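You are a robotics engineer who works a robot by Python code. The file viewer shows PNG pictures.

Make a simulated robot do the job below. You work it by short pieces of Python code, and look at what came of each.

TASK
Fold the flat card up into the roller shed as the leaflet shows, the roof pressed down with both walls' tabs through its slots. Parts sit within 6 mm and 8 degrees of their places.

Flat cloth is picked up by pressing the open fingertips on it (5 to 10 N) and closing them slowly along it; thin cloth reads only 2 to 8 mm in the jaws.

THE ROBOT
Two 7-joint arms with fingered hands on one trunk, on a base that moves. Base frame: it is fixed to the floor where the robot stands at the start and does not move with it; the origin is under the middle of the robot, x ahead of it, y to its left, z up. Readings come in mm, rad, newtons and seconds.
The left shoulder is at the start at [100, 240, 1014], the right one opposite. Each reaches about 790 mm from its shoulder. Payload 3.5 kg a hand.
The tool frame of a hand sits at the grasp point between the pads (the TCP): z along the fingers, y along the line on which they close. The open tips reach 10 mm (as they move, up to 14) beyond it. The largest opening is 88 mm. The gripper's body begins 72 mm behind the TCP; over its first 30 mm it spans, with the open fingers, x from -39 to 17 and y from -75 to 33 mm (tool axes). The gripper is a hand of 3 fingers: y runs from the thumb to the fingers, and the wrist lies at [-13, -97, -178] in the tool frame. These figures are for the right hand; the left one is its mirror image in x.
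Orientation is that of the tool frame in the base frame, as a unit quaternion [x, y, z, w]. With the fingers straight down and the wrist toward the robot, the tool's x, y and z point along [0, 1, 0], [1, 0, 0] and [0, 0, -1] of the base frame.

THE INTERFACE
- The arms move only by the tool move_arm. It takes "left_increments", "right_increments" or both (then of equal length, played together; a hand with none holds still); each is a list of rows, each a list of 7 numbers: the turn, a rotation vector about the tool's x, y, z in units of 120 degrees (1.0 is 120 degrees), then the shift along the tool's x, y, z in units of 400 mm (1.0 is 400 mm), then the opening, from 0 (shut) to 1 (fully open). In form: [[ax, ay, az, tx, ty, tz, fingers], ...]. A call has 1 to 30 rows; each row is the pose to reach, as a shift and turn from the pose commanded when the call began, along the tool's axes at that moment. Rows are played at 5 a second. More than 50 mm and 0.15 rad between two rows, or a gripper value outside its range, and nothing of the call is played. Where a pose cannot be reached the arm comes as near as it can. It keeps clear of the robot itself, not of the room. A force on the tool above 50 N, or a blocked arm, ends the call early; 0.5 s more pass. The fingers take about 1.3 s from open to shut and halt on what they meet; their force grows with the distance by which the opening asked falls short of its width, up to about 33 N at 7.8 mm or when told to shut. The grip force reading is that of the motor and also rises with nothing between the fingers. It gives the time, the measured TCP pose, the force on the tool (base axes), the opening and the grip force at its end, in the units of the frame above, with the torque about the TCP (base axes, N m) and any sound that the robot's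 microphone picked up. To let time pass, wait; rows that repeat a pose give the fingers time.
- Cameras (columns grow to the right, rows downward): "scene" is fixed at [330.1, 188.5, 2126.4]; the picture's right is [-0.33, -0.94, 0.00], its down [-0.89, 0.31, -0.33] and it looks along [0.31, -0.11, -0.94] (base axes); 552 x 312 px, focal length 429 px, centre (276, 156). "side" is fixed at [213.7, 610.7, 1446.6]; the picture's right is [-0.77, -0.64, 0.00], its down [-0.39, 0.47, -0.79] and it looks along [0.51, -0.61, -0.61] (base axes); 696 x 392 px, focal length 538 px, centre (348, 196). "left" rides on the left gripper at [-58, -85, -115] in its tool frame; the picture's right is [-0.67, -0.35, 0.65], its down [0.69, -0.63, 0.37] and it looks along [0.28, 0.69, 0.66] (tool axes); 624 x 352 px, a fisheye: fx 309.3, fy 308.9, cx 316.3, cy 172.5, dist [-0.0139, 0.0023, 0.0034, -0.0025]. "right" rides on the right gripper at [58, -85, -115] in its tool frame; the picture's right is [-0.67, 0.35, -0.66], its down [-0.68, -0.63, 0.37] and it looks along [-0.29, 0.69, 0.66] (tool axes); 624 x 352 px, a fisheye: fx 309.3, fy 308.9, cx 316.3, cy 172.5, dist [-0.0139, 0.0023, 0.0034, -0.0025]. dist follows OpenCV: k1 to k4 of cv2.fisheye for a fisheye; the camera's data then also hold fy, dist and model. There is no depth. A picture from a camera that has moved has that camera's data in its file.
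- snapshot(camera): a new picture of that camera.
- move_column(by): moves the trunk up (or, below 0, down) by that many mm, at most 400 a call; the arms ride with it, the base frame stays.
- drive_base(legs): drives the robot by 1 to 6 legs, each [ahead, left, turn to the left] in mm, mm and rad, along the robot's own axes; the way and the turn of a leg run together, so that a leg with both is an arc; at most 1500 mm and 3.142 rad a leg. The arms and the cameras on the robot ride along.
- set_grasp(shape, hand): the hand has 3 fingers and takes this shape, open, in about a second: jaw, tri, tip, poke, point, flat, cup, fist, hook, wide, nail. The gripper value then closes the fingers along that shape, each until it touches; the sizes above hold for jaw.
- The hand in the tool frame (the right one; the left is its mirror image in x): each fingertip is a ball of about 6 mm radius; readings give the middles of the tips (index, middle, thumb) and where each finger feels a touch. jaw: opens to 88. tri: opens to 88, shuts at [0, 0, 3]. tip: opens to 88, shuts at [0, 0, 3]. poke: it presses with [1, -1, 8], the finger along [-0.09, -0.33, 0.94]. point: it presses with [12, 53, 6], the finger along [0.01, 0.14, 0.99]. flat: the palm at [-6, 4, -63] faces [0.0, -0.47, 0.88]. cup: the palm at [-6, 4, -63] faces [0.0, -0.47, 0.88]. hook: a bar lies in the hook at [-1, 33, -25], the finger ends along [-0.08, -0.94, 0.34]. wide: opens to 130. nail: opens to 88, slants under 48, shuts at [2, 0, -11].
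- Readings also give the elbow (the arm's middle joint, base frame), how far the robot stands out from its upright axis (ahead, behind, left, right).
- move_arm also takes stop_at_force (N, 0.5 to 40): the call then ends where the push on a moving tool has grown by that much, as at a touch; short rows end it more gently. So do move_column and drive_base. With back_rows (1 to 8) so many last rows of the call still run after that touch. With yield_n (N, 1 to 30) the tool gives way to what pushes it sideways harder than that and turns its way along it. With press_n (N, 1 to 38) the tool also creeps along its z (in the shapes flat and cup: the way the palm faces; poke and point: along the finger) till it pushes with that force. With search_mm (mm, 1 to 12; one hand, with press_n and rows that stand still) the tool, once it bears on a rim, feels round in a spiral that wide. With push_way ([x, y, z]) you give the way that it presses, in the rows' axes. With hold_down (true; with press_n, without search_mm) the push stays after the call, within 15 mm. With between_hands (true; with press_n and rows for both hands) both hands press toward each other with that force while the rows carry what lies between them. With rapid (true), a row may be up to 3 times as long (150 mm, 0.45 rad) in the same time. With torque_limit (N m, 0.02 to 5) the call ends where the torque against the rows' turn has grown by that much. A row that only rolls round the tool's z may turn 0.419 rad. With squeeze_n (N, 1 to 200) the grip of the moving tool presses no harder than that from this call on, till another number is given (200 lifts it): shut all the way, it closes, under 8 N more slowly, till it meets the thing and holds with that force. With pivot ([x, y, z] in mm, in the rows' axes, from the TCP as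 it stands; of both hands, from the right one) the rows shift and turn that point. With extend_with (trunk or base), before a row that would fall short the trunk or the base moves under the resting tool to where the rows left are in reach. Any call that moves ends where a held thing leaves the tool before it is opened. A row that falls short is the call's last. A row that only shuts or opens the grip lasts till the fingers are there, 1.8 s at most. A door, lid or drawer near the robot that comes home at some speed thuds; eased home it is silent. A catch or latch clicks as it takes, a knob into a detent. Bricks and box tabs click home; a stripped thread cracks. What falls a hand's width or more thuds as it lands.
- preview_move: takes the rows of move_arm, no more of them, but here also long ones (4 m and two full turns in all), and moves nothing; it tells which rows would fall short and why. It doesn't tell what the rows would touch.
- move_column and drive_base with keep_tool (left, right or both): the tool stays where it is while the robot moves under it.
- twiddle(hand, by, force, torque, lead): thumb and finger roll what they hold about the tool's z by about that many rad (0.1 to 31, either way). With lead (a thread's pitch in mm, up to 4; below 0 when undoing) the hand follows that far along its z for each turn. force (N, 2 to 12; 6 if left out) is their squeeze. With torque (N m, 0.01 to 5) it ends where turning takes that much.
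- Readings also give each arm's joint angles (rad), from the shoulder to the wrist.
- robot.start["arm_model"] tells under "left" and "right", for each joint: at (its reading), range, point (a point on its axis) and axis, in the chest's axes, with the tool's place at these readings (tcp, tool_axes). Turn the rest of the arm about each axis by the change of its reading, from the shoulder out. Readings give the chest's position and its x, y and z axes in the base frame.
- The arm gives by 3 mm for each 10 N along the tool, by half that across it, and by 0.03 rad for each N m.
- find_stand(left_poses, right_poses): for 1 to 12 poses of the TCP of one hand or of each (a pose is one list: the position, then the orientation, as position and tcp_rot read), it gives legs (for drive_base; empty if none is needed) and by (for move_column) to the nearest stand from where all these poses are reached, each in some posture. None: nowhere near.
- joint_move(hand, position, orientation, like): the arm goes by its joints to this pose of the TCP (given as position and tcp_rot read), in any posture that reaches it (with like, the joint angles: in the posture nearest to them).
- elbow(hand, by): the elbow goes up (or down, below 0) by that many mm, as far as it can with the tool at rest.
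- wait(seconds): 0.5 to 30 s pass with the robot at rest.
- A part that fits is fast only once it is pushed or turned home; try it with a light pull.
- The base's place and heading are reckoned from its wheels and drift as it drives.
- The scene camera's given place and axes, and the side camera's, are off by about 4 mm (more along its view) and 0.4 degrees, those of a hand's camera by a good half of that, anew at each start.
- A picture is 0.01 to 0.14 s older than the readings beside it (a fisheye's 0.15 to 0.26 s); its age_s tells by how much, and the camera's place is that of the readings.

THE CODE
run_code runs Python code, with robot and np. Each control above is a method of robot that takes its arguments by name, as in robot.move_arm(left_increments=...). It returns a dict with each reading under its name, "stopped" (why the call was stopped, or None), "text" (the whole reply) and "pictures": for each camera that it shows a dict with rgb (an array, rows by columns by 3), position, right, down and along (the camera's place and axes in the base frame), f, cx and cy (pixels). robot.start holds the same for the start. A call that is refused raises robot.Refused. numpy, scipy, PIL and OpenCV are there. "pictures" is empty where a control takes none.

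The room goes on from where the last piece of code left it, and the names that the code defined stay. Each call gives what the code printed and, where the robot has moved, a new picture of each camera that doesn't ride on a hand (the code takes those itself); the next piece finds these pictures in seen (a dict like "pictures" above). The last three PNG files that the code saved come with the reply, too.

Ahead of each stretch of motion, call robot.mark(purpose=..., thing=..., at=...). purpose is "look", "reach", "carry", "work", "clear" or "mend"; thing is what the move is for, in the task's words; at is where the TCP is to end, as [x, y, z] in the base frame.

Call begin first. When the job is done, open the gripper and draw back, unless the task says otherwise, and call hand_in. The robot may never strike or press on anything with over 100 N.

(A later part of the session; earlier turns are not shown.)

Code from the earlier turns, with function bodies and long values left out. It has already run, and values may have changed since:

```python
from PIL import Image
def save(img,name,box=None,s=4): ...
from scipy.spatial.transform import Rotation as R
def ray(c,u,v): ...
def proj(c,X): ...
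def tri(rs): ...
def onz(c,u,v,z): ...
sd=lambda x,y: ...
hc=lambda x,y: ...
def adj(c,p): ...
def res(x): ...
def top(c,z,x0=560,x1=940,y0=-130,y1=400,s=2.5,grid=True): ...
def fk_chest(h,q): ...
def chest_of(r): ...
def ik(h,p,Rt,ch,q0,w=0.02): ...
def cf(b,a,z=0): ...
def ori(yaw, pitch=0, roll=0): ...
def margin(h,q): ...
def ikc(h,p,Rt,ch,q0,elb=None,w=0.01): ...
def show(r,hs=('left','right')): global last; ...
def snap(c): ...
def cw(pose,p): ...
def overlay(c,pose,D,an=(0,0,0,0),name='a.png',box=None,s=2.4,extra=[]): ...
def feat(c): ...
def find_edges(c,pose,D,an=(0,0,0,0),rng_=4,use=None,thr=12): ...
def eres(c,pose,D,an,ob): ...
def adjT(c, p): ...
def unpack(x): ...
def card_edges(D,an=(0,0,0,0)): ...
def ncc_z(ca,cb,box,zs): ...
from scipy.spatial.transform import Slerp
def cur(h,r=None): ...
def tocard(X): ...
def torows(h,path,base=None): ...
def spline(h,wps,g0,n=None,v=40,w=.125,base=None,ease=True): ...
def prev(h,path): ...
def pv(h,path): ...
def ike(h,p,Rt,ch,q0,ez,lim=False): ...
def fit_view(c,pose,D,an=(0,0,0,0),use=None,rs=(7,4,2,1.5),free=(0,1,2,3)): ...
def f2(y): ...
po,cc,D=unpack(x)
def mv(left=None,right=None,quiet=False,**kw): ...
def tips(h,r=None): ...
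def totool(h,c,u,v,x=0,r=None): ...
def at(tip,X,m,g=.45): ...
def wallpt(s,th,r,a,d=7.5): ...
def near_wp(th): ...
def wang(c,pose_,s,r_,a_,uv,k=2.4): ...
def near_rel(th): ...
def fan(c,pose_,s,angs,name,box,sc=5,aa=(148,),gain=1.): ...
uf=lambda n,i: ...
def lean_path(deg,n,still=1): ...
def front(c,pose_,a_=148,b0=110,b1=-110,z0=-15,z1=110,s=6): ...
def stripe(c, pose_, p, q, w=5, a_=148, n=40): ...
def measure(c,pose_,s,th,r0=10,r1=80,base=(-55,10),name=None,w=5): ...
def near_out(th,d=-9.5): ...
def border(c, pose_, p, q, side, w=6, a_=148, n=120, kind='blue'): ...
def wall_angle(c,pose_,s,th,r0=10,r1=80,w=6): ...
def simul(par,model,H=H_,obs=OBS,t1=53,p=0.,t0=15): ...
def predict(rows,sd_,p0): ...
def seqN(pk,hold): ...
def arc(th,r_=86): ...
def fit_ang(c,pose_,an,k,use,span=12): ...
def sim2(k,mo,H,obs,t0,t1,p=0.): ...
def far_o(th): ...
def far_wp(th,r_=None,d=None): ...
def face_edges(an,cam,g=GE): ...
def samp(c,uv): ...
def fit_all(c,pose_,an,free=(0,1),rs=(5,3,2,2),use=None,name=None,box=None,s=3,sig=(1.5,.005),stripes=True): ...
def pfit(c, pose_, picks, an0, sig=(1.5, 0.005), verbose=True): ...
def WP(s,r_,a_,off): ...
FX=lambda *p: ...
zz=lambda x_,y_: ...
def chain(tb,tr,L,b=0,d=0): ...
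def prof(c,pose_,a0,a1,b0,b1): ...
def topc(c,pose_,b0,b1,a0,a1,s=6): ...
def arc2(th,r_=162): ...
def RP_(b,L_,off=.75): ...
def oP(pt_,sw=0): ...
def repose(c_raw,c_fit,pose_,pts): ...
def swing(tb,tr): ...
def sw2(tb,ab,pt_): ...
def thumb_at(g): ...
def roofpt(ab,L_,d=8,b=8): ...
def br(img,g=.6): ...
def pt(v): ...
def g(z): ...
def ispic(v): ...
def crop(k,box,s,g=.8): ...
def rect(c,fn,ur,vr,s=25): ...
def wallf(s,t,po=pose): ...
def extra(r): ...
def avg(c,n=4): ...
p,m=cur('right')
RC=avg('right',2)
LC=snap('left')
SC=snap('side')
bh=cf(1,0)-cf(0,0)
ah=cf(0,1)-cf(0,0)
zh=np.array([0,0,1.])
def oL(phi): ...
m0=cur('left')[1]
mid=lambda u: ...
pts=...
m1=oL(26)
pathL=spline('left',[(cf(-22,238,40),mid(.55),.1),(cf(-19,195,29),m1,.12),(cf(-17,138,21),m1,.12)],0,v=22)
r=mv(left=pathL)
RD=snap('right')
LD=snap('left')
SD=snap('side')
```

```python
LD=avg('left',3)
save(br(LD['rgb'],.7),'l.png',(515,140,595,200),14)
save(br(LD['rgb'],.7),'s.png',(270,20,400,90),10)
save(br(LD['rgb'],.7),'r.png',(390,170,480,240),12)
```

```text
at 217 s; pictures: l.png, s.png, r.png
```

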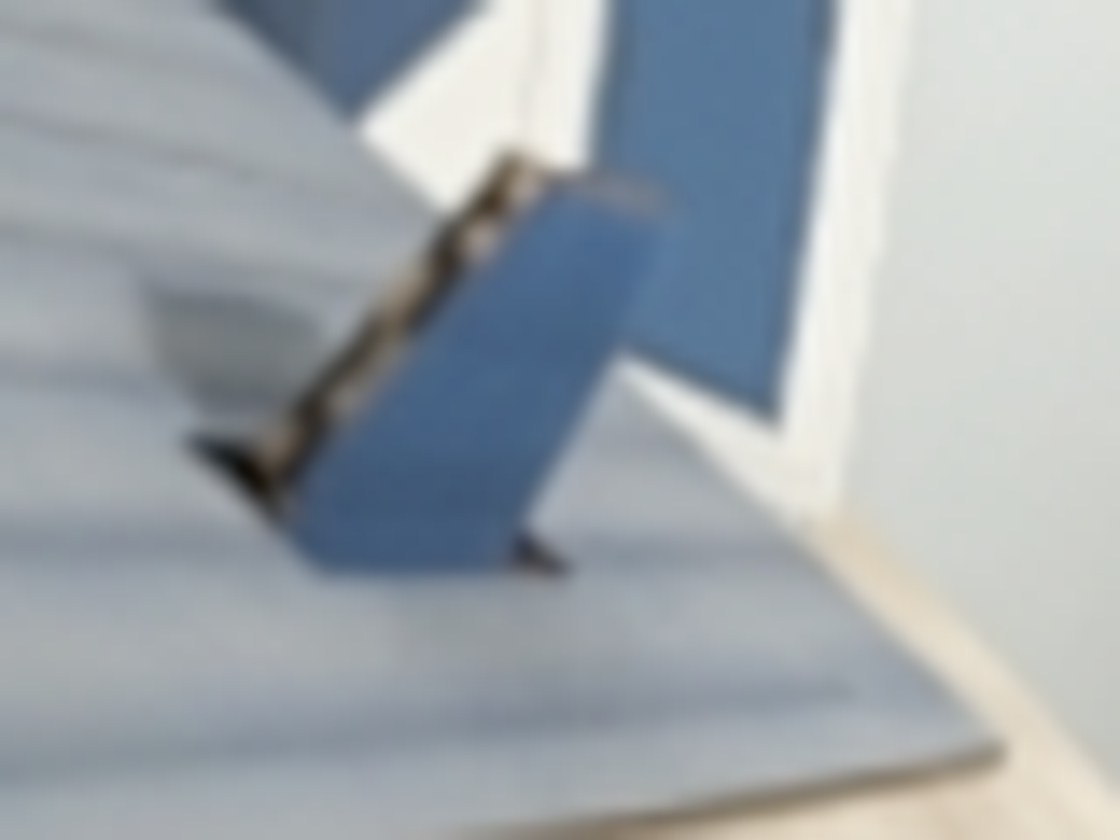

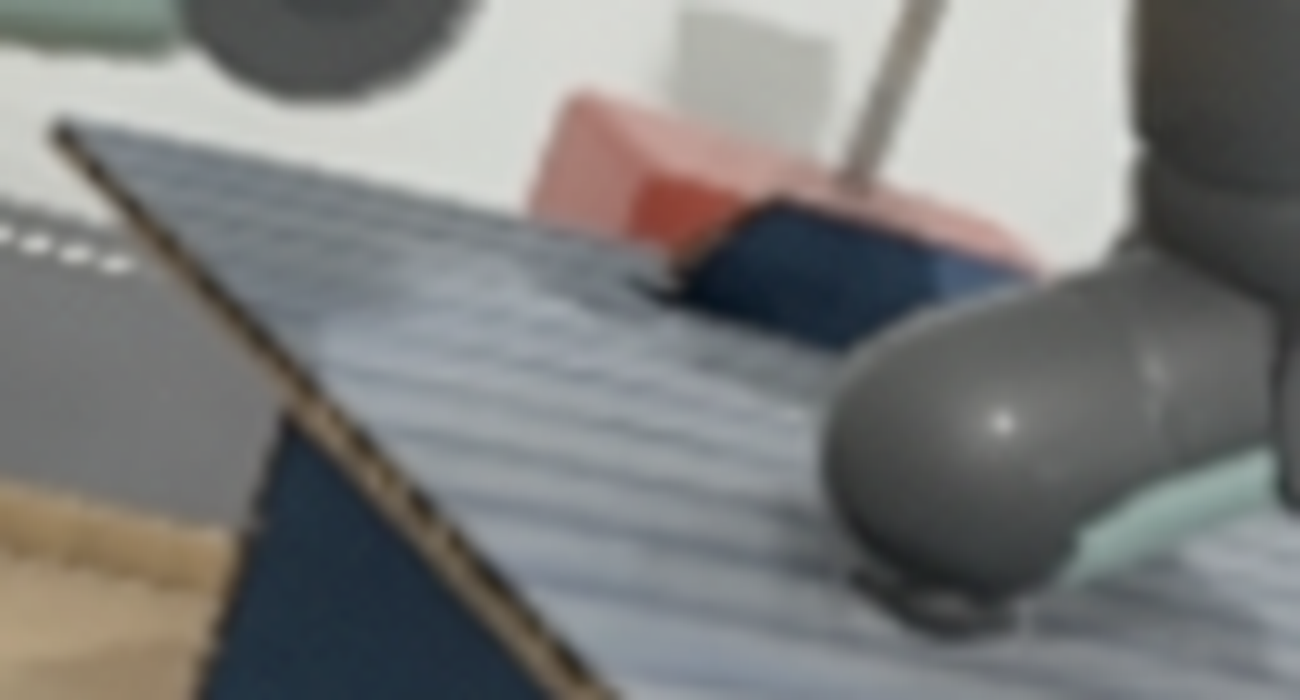

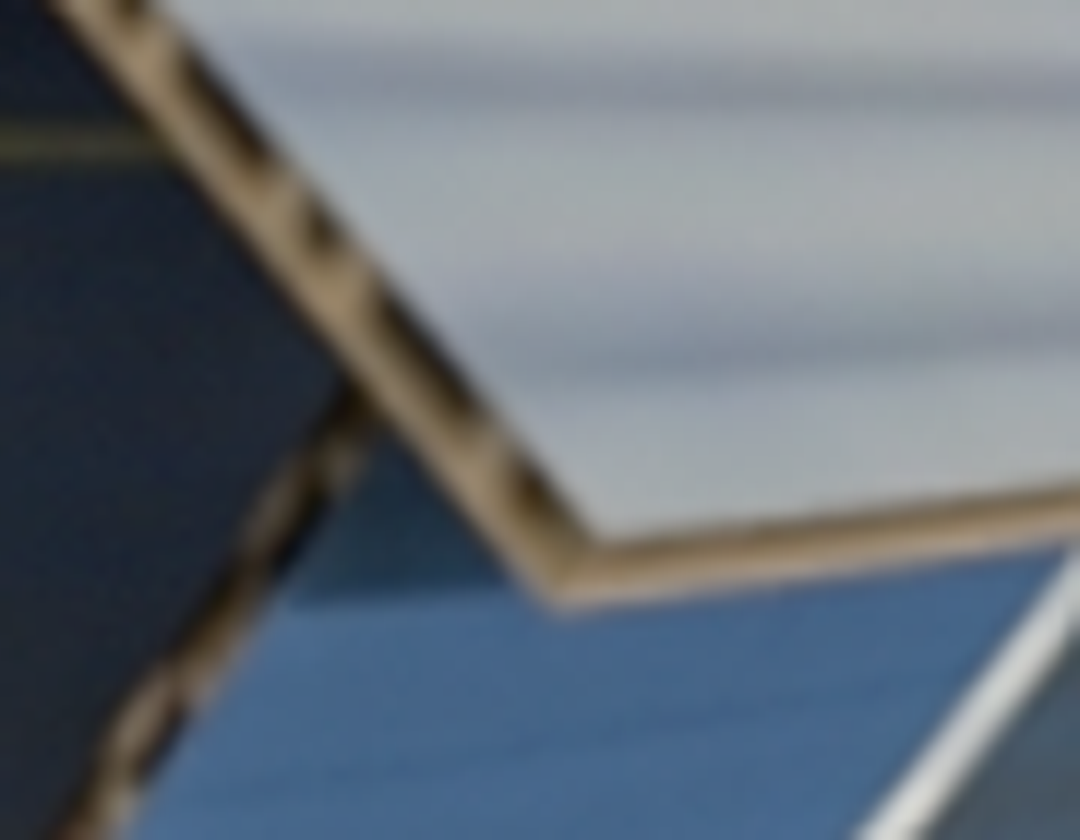

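```python
pathL=spline('left',[(cf(-16,131,18),m1,.12),(cf(-16,129,9),m1,.12)],.12,n=8)
robot.mark(purpose='work',thing='roller shed floor',at=[float(x) for x in cf(-16,129,12)])
r=mv(left=pathL,stop_at_force=4)
print(extra(r), r.get('left_touch'), tips('left'))
if r['stopped']:
    p,m=cur('left')
    r=mv(left=[(p,m,.12)]*5,press_n=10,hold_down=True,push_way=list(map(float,m.T@[0,0,-1.])))
    print(extra(r), r.get('left_touch'), tips('left'), tips('right'))
LE=snap('left'); save(br(LE['rgb'],.7),'l.png',None,2)
```

```text
t 220.1 stopped stopped in row 8 (left hand): the force on the tool changed by as much as was asked; the commanded pose now lies on the row's line, as far along as the tool got
  left [715.9 298.7 774.2] F [ 1.  -0.6  1.6] T [ 0.01 -0.02  0.  ] w 3.3 0.1 q [ 0.85  1.4  -1.12  2.23  2.53  0.43 -0.25] elb [461. 672. 960.]
  right [731.4 340.8 843.1] F [-0.9 -0.4  5.1] T [-0.11 -0.08 -0.01] w 49.0 0.1 q [ 1.67  0.15 -0.89  1.16  1.89 -1.58 -0.01] elb [630.   4. 966.]
["stopped in row 8 (left hand): the force on the tool changed by as much as was asked; the commanded pose now lies on the row's line, as far along as the tool got"] None [[-19.3  129.9   17.69]
 [-22.28 137.19   7.44]
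 [ -1.99 136.22  15.77]]
t 221.8 stopped None
  left [714.6 297.9 773.6] F [-1.7 -1.5 10.4] T [ 0.06  0.11 -0.01] w 4.3 0.1 q [ 0.86  1.4  -1.13  2.23  2.53  0.43 -0.26] elb [459. 673. 961.]
  right [730.7 341.  842.7] F [1.3 0.6 1.3] T [-0.04 -0.02  0.01] w 48.1 0.0 q [ 1.67  0.15 -0.88  1.16  1.88 -1.58 -0.02] elb [627.   3. 965.]
[] [None, [10.2, -1.3, -3.6], None] [[-20.61 127.92  17.33]
 [-23.18 137.43   7.5 ]
 [ -2.09 136.49  15.66]] [[  5.59 199.48  90.53]
 [ 11.85 169.18 122.01]
 [  6.09 139.1   94.34]]
at 222 s; pictures: scene, side, l.png
```

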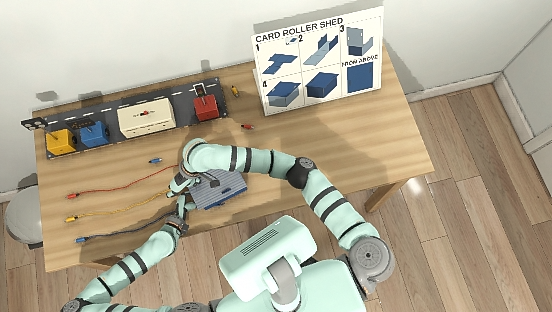

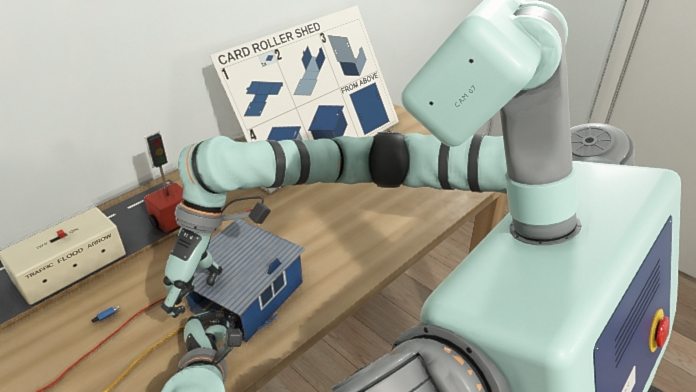

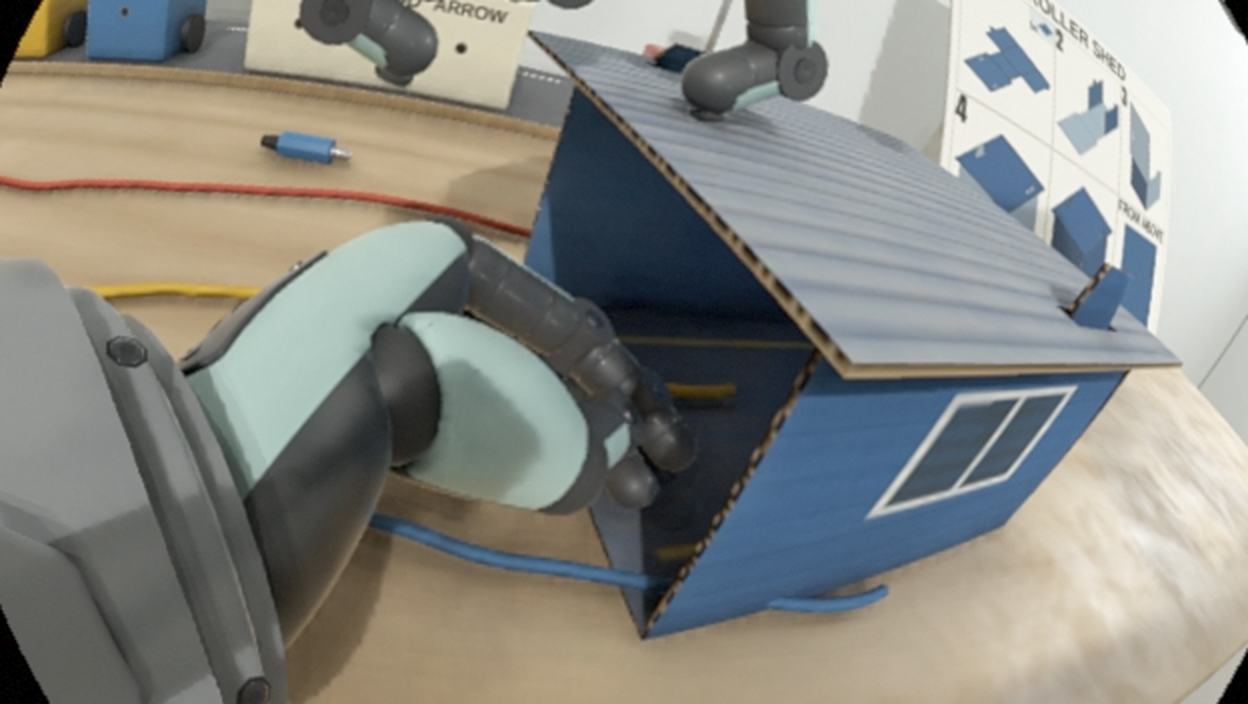

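```python
p,m=cur('right'); tt=np.array(last['right_fingertips'][2],float); T0=tips('right')[2]
print(R.from_matrix(oP(0).T@m).as_euler('xyz',degrees=True))
path=spline('right',[at(tt,cf(T0[0],T0[1]-26,T0[2]),oP(-7),.55)],.55,n=9)
robot.mark(purpose='work',thing='roof',at=[float(x) for x in path[-1][0]])
r=mv(right=path,press_n=2,push_way=list(map(float,m.T@[0,0,-1.])))
print(extra(r), r.get('right_touch'), r.get('left_still pressing with')); print(tips('right'))
LE=snap('left'); RE=snap('right')
save(br(LE['rgb'],.7),'l.png',(220,0,600,200),4)
save(RE['rgb'],'r.png',None,2)
```

```text
[ 3.8  -0.08  0.18]
t 224.8 stopped None
  left [717.8 299.2 777.2] F [ 2.6 -0.3  8.5] T [ 0.02 -0.14  0.  ] w 12.3 0.0 q [ 0.87  1.41 -1.13  2.24  2.53  0.44 -0.26] elb [462. 676. 964.]
  right [735.3 316.  840.9] F [ 0.2 -1.6  0.5] T [-0.01 -0.01  0.  ] w 48.1 0.1 q [ 1.66  0.21 -0.9   1.22  1.92 -1.64  0.02] elb [634. -15. 968.]
[] [None, None, [-3.0, -26.7, -3.2]] 10
[[  6.66 174.56  86.96]
 [ 13.05 146.13 120.12]
 [  6.28 114.5   94.25]]
at 225 s; pictures: scene, side, l.png, r.png
```

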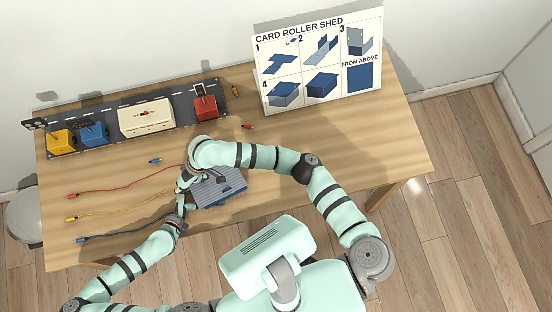

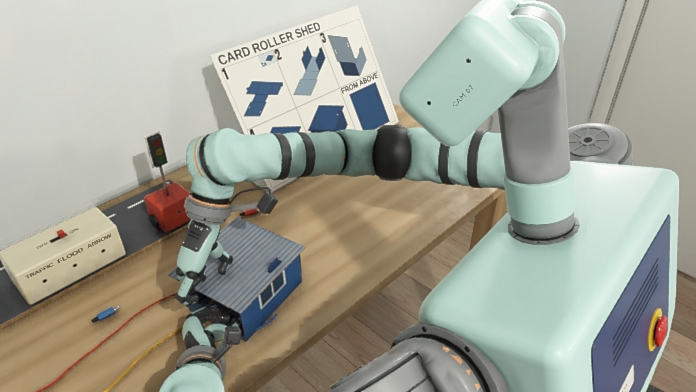

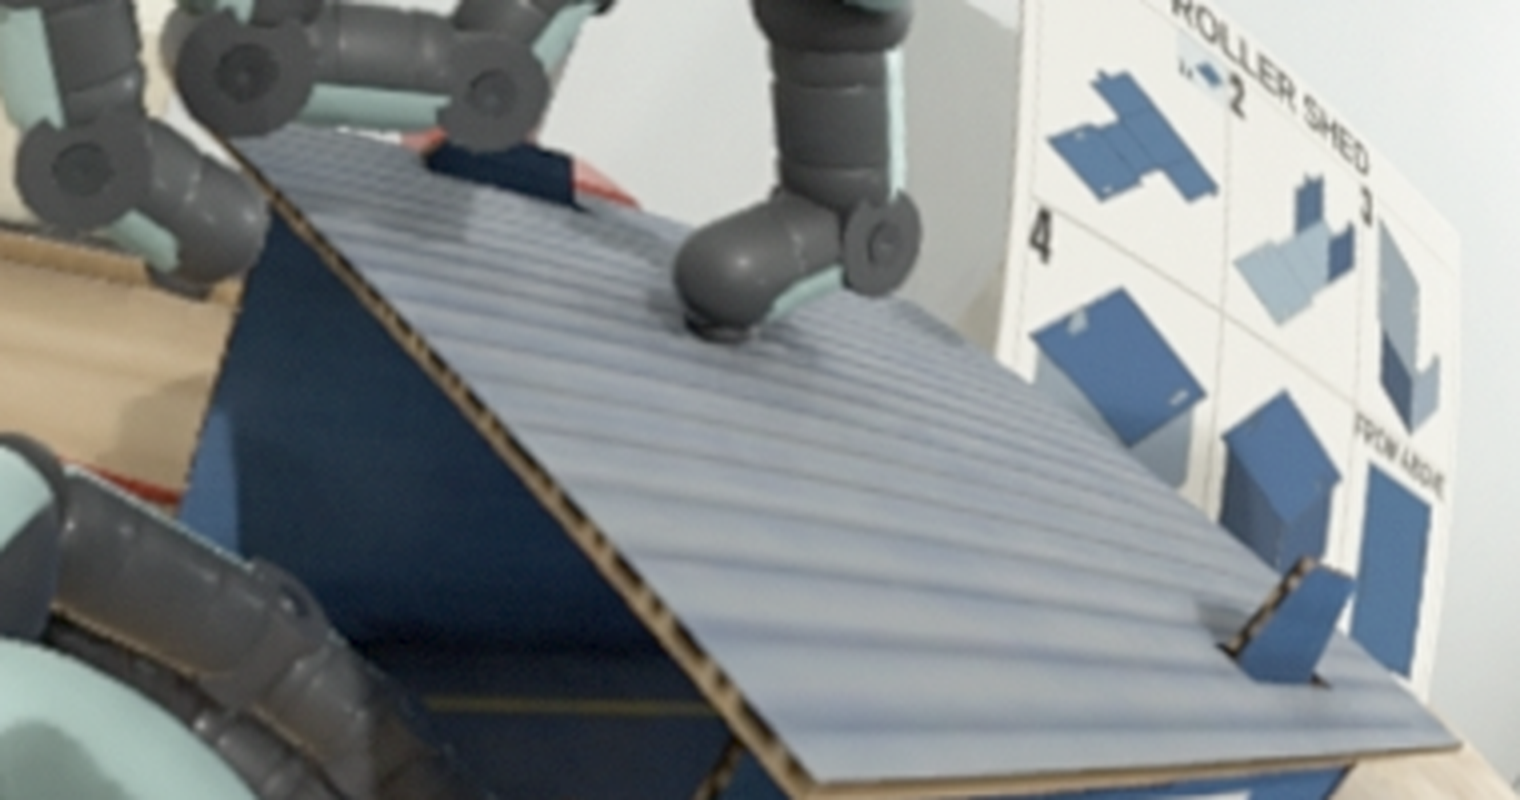

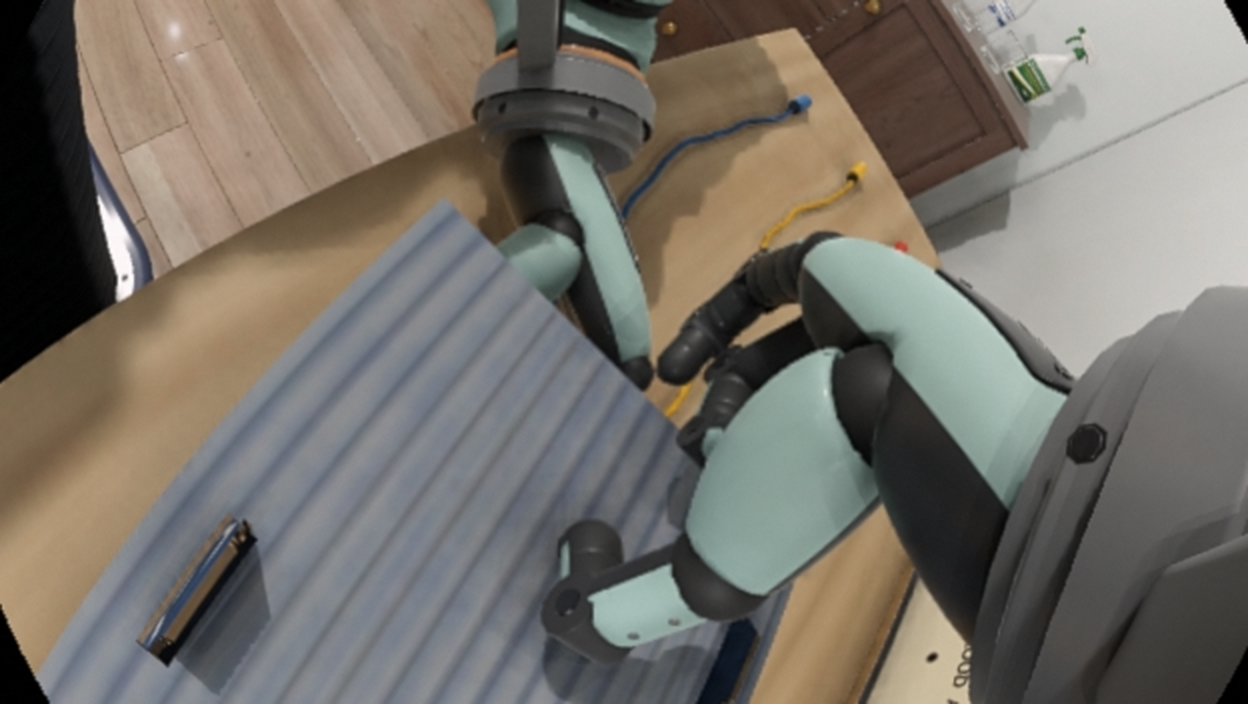

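```python
print(tips('left'), last.get('left_touch'))
RE=avg('right',2)
sh=Image.new('RGB',(1600,800))
sh.paste(Image.fromarray(br(RE['rgb'],.6)).crop((95,245,145,295)).resize((800,800),Image.BICUBIC),(0,0))
sh.paste(Image.fromarray(br(RE['rgb'],.5)).crop((345,298,395,348)).resize((800,800),Image.BICUBIC),(800,0))
sh.save('r.png')
save(br(LE['rgb'],.7),'l.png',None,2)
print(tocard(adjT(RE,cc['right'])['position']))
```

```text
[[ -2.68 124.89  20.  ]
 [ -1.98 131.78   6.23]
 [-25.45 127.41  15.17]] [None, [13.3, 9.6, 10.0], None]
[-54.05  70.31 206.13]
at 225 s; pictures: r.png, l.png
```

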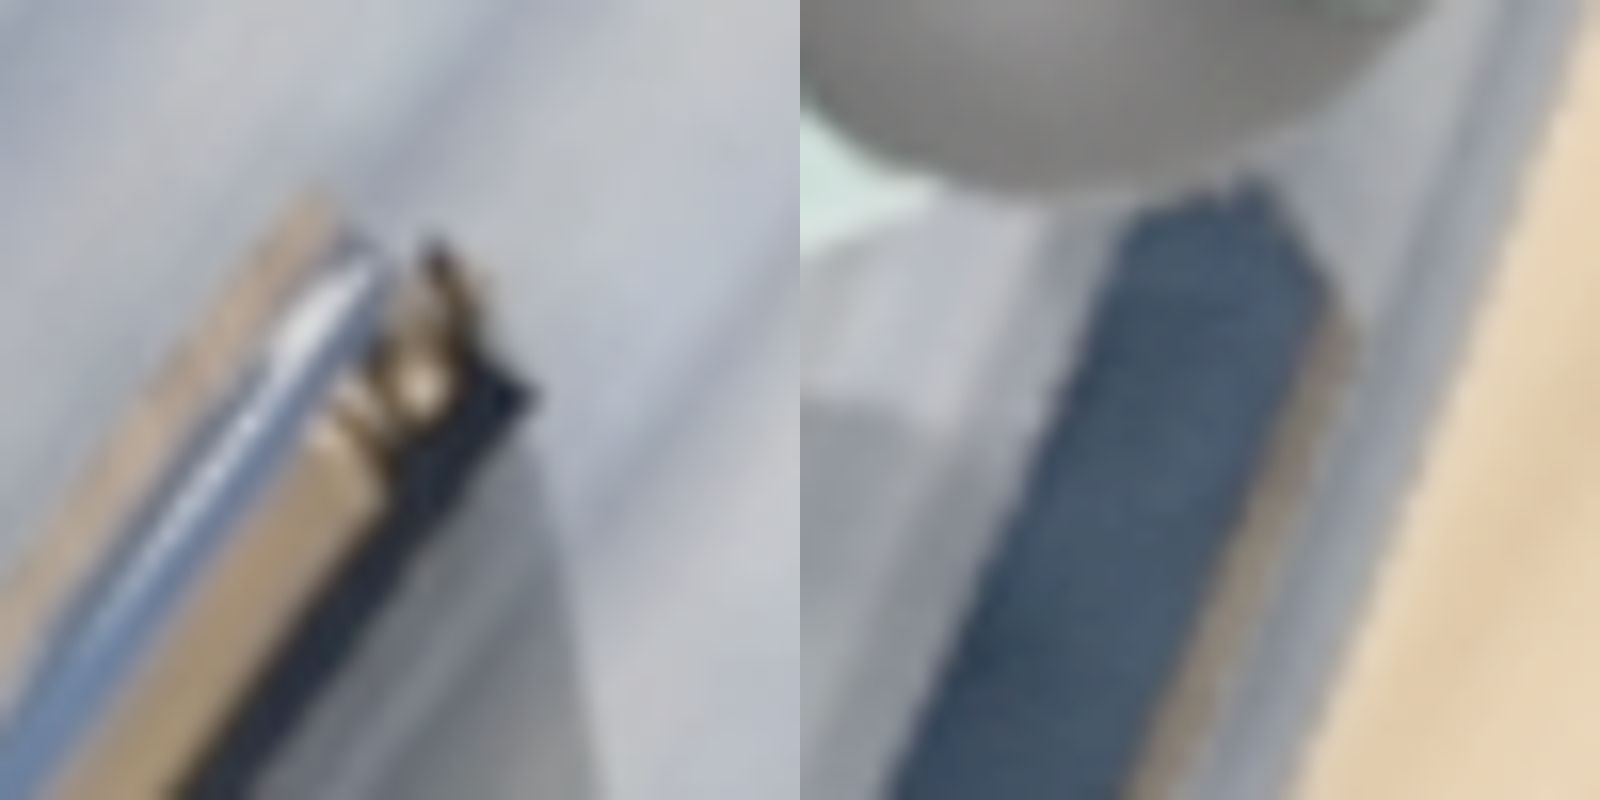

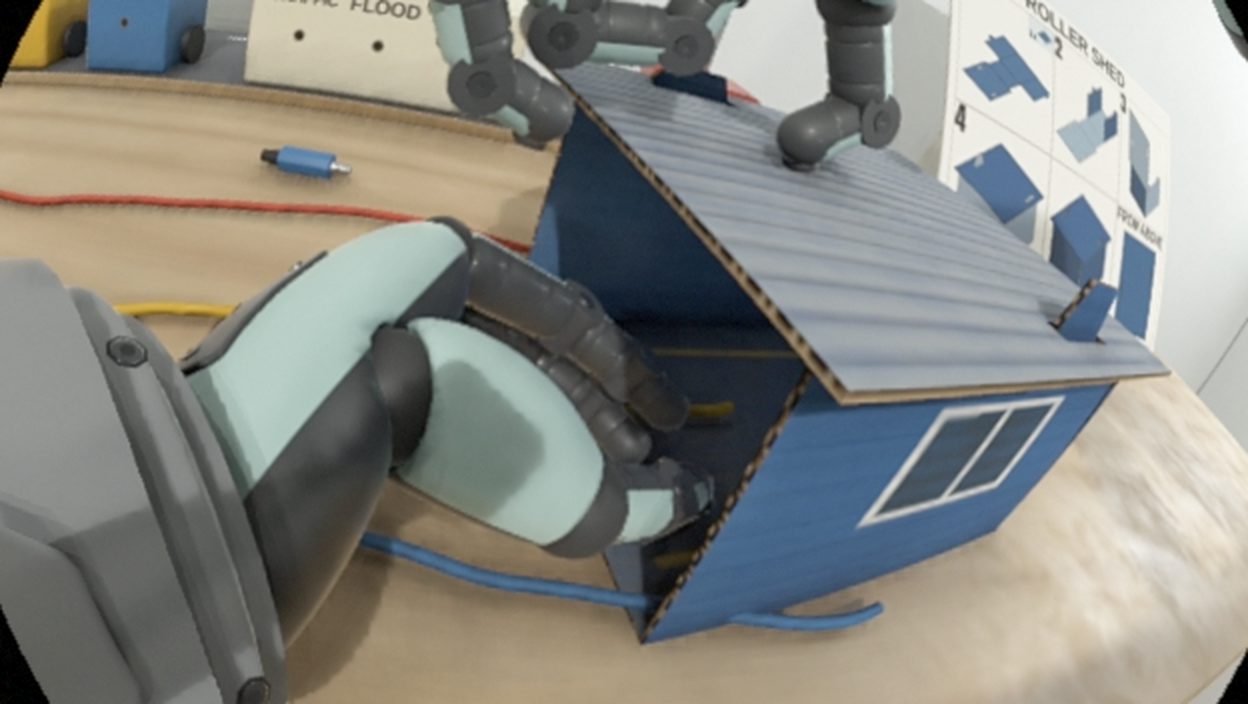

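```python
p,m=cur('right')
path=[(p+np.array([0,0,d_]),m,.55) for d_ in (1.5,4,8,14,20,24)]
robot.mark(purpose='clear',thing='roof',at=[float(x) for x in path[-1][0]])
r=mv(right=path)
print(extra(r), r.get('right_touch')); print(tips('right'))
LF=snap('left'); RF=snap('right'); SF=snap('side')
save(br(LF['rgb'],.7),'l.png',(220,0,600,200),4)
save(RF['rgb'],'r.png',None,2)
save(br(SF['rgb'],.8),'s.png',(160,205,320,345),7)
```

```text
t 226.6 stopped None
  left [716.1 300.6 778.2] F [1.2 0.  7.7] T [-0.03 -0.11  0.03] w 11.3 0.0 q [ 0.87  1.41 -1.13  2.24  2.54  0.44 -0.26] elb [462. 676. 964.]
  right [734.8 314.4 865.5] F [-0.6 -0.4  0. ] T [-0.02 -0.02  0.02] w 48.3 0.0 q [ 1.71  0.22 -0.89  1.22  1.97 -1.67  0.05] elb [637. -10. 982.]
[] None
[[  5.94 173.03 111.62]
 [ 12.32 144.54 144.72]
 [  5.56 112.96 118.79]]
at 227 s; pictures: scene, side, l.png, r.png, s.png
```

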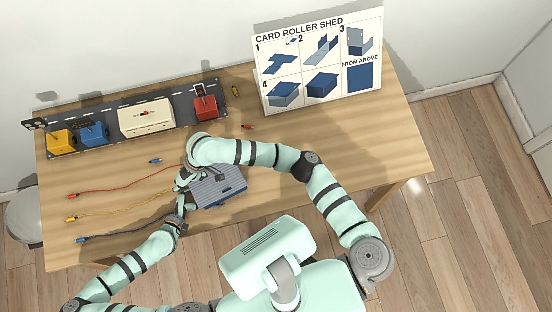

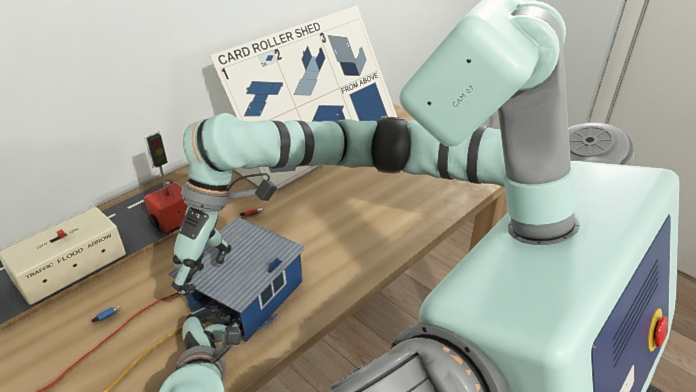

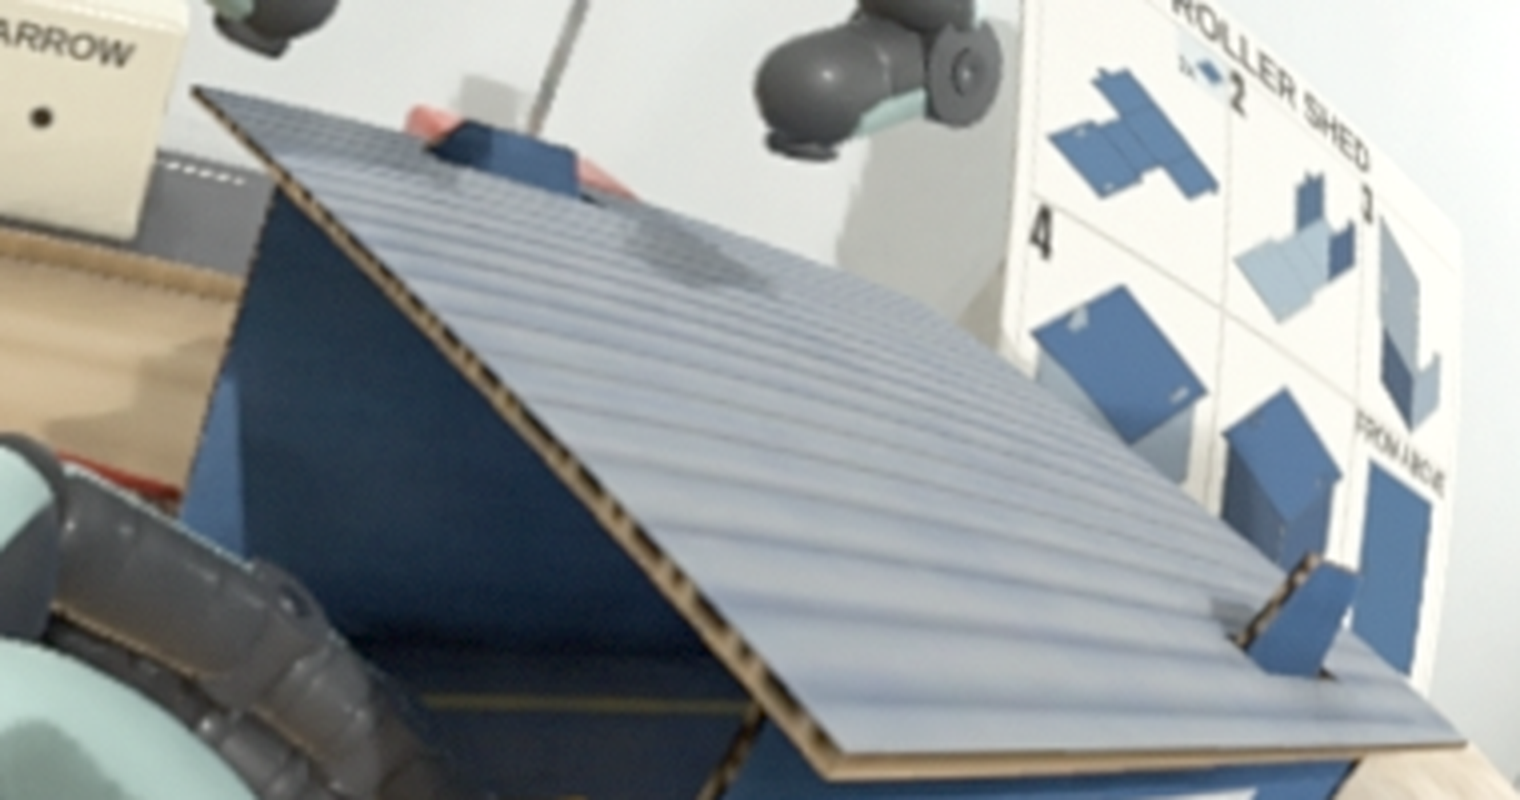

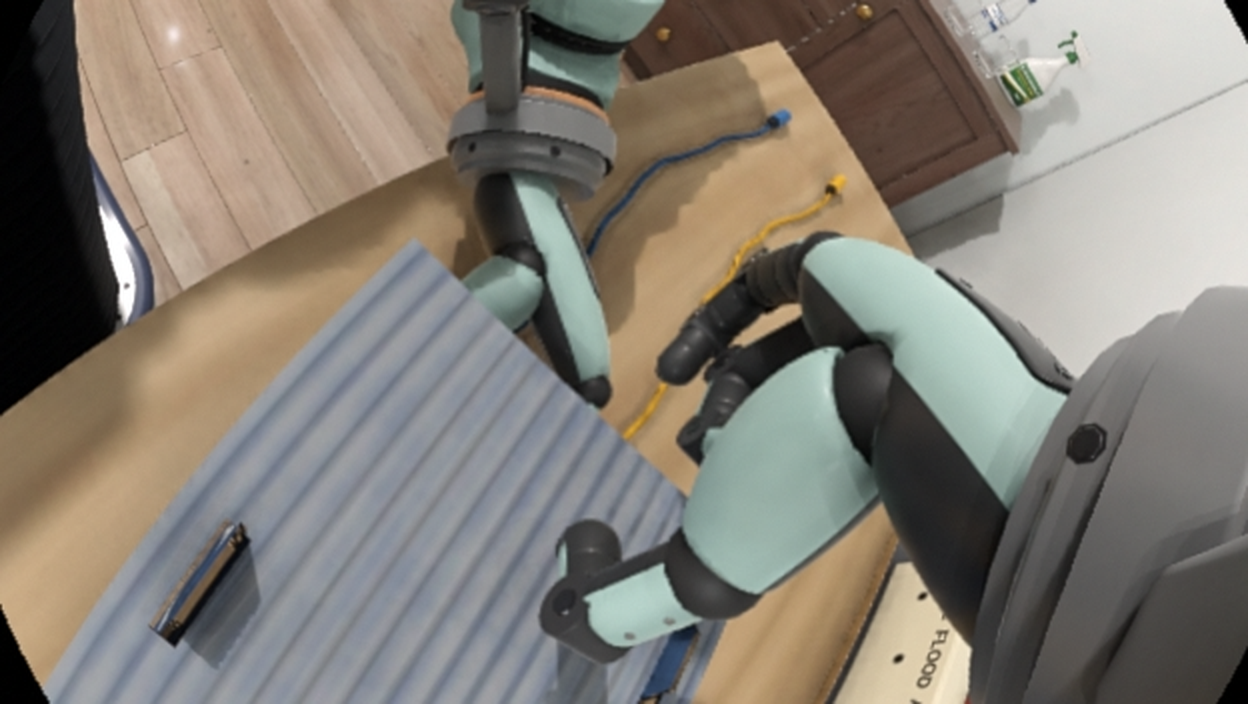

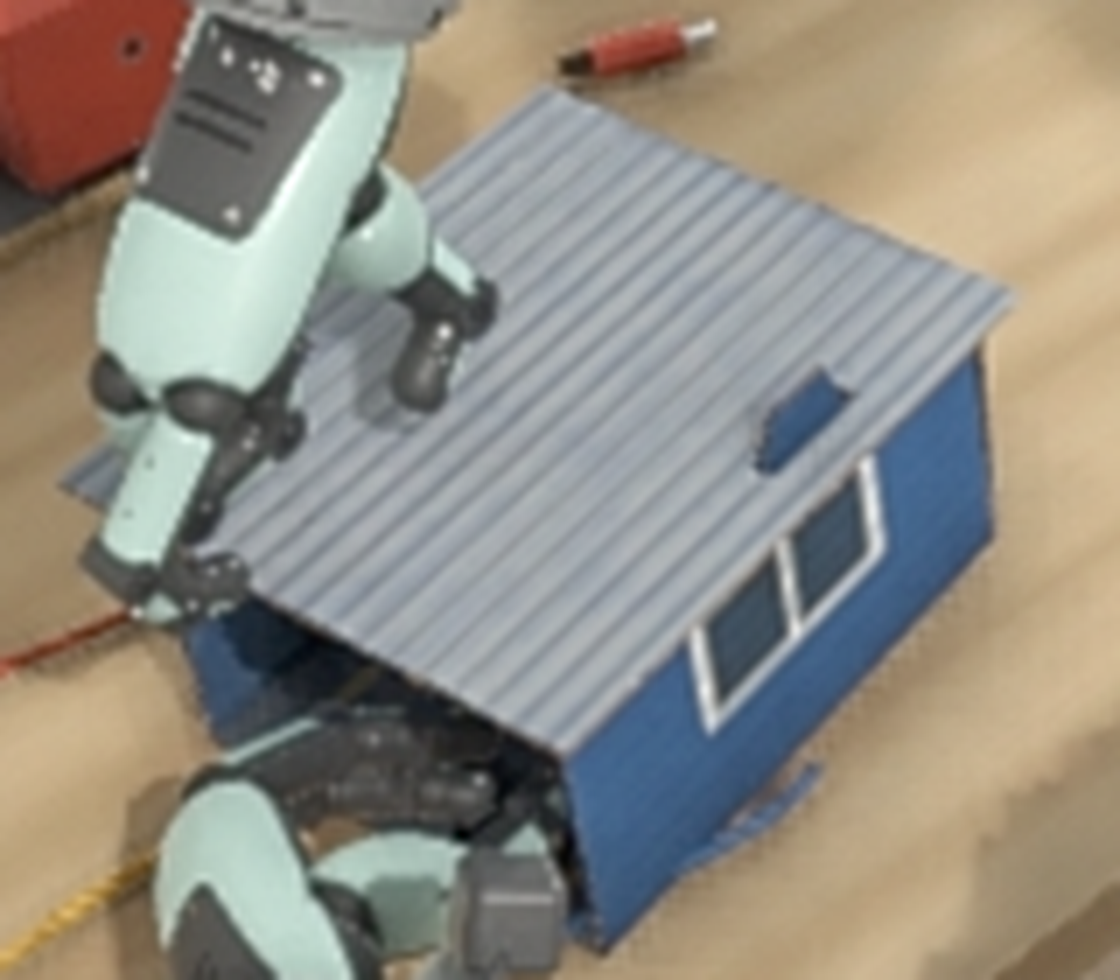

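```python
RF=avg('right',2)
r=robot.wait(seconds=10); show(r); print(extra(r))
LG=avg('left',2); RG=avg('right',2)
sh=Image.new('RGB',(1600,1600))
for j,X in enumerate((RF,RG)):
    sh.paste(Image.fromarray(br(X['rgb'],.6)).crop((95,245,135,285)).resize((800,800),Image.BICUBIC),(0,800*j))
for j,X in enumerate((LF,LG)):
    sh.paste(Image.fromarray(br(X['rgb'],.7)).crop((515,128,565,178)).resize((800,800),Image.BICUBIC),(800,800*j))
sh.resize((1200,1200)).save('r.png')
sh=Image.new('RGB',(1400,1100))
for j,X in enumerate((LF,LG)):
    sh.paste(Image.fromarray(br(X['rgb'],.7)).crop((260,10,400,65)).resize((1400,550),Image.BICUBIC),(0,550*j))
sh.save('s.png')
save(br(LG['rgb'],.7),'l.png',None,2)
print(tips('left'))
```

```text
t 236.6 stopped None
  left [715.4 300.1 777.6] F [-1.3  1.6 11.5] T [-0.02 -0.08 -0.01] w 11.6 0.0 q [ 0.87  1.41 -1.13  2.24  2.53  0.44 -0.25] elb [460. 673. 964.]
  right [734.9 314.7 865.6] F [-0.3  0.5  0.1] T [-0.02 -0.03 -0.03] w 48.3 0.1 q [ 1.71  0.22 -0.89  1.22  1.97 -1.67  0.05] elb [637. -10. 982.]
[]
[[ -4.92 126.13  20.39]
 [ -5.55 133.13   6.1 ]
 [-27.7  128.64  15.6 ]]
at 237 s; pictures: scene, side, r.png, s.png, l.png
```

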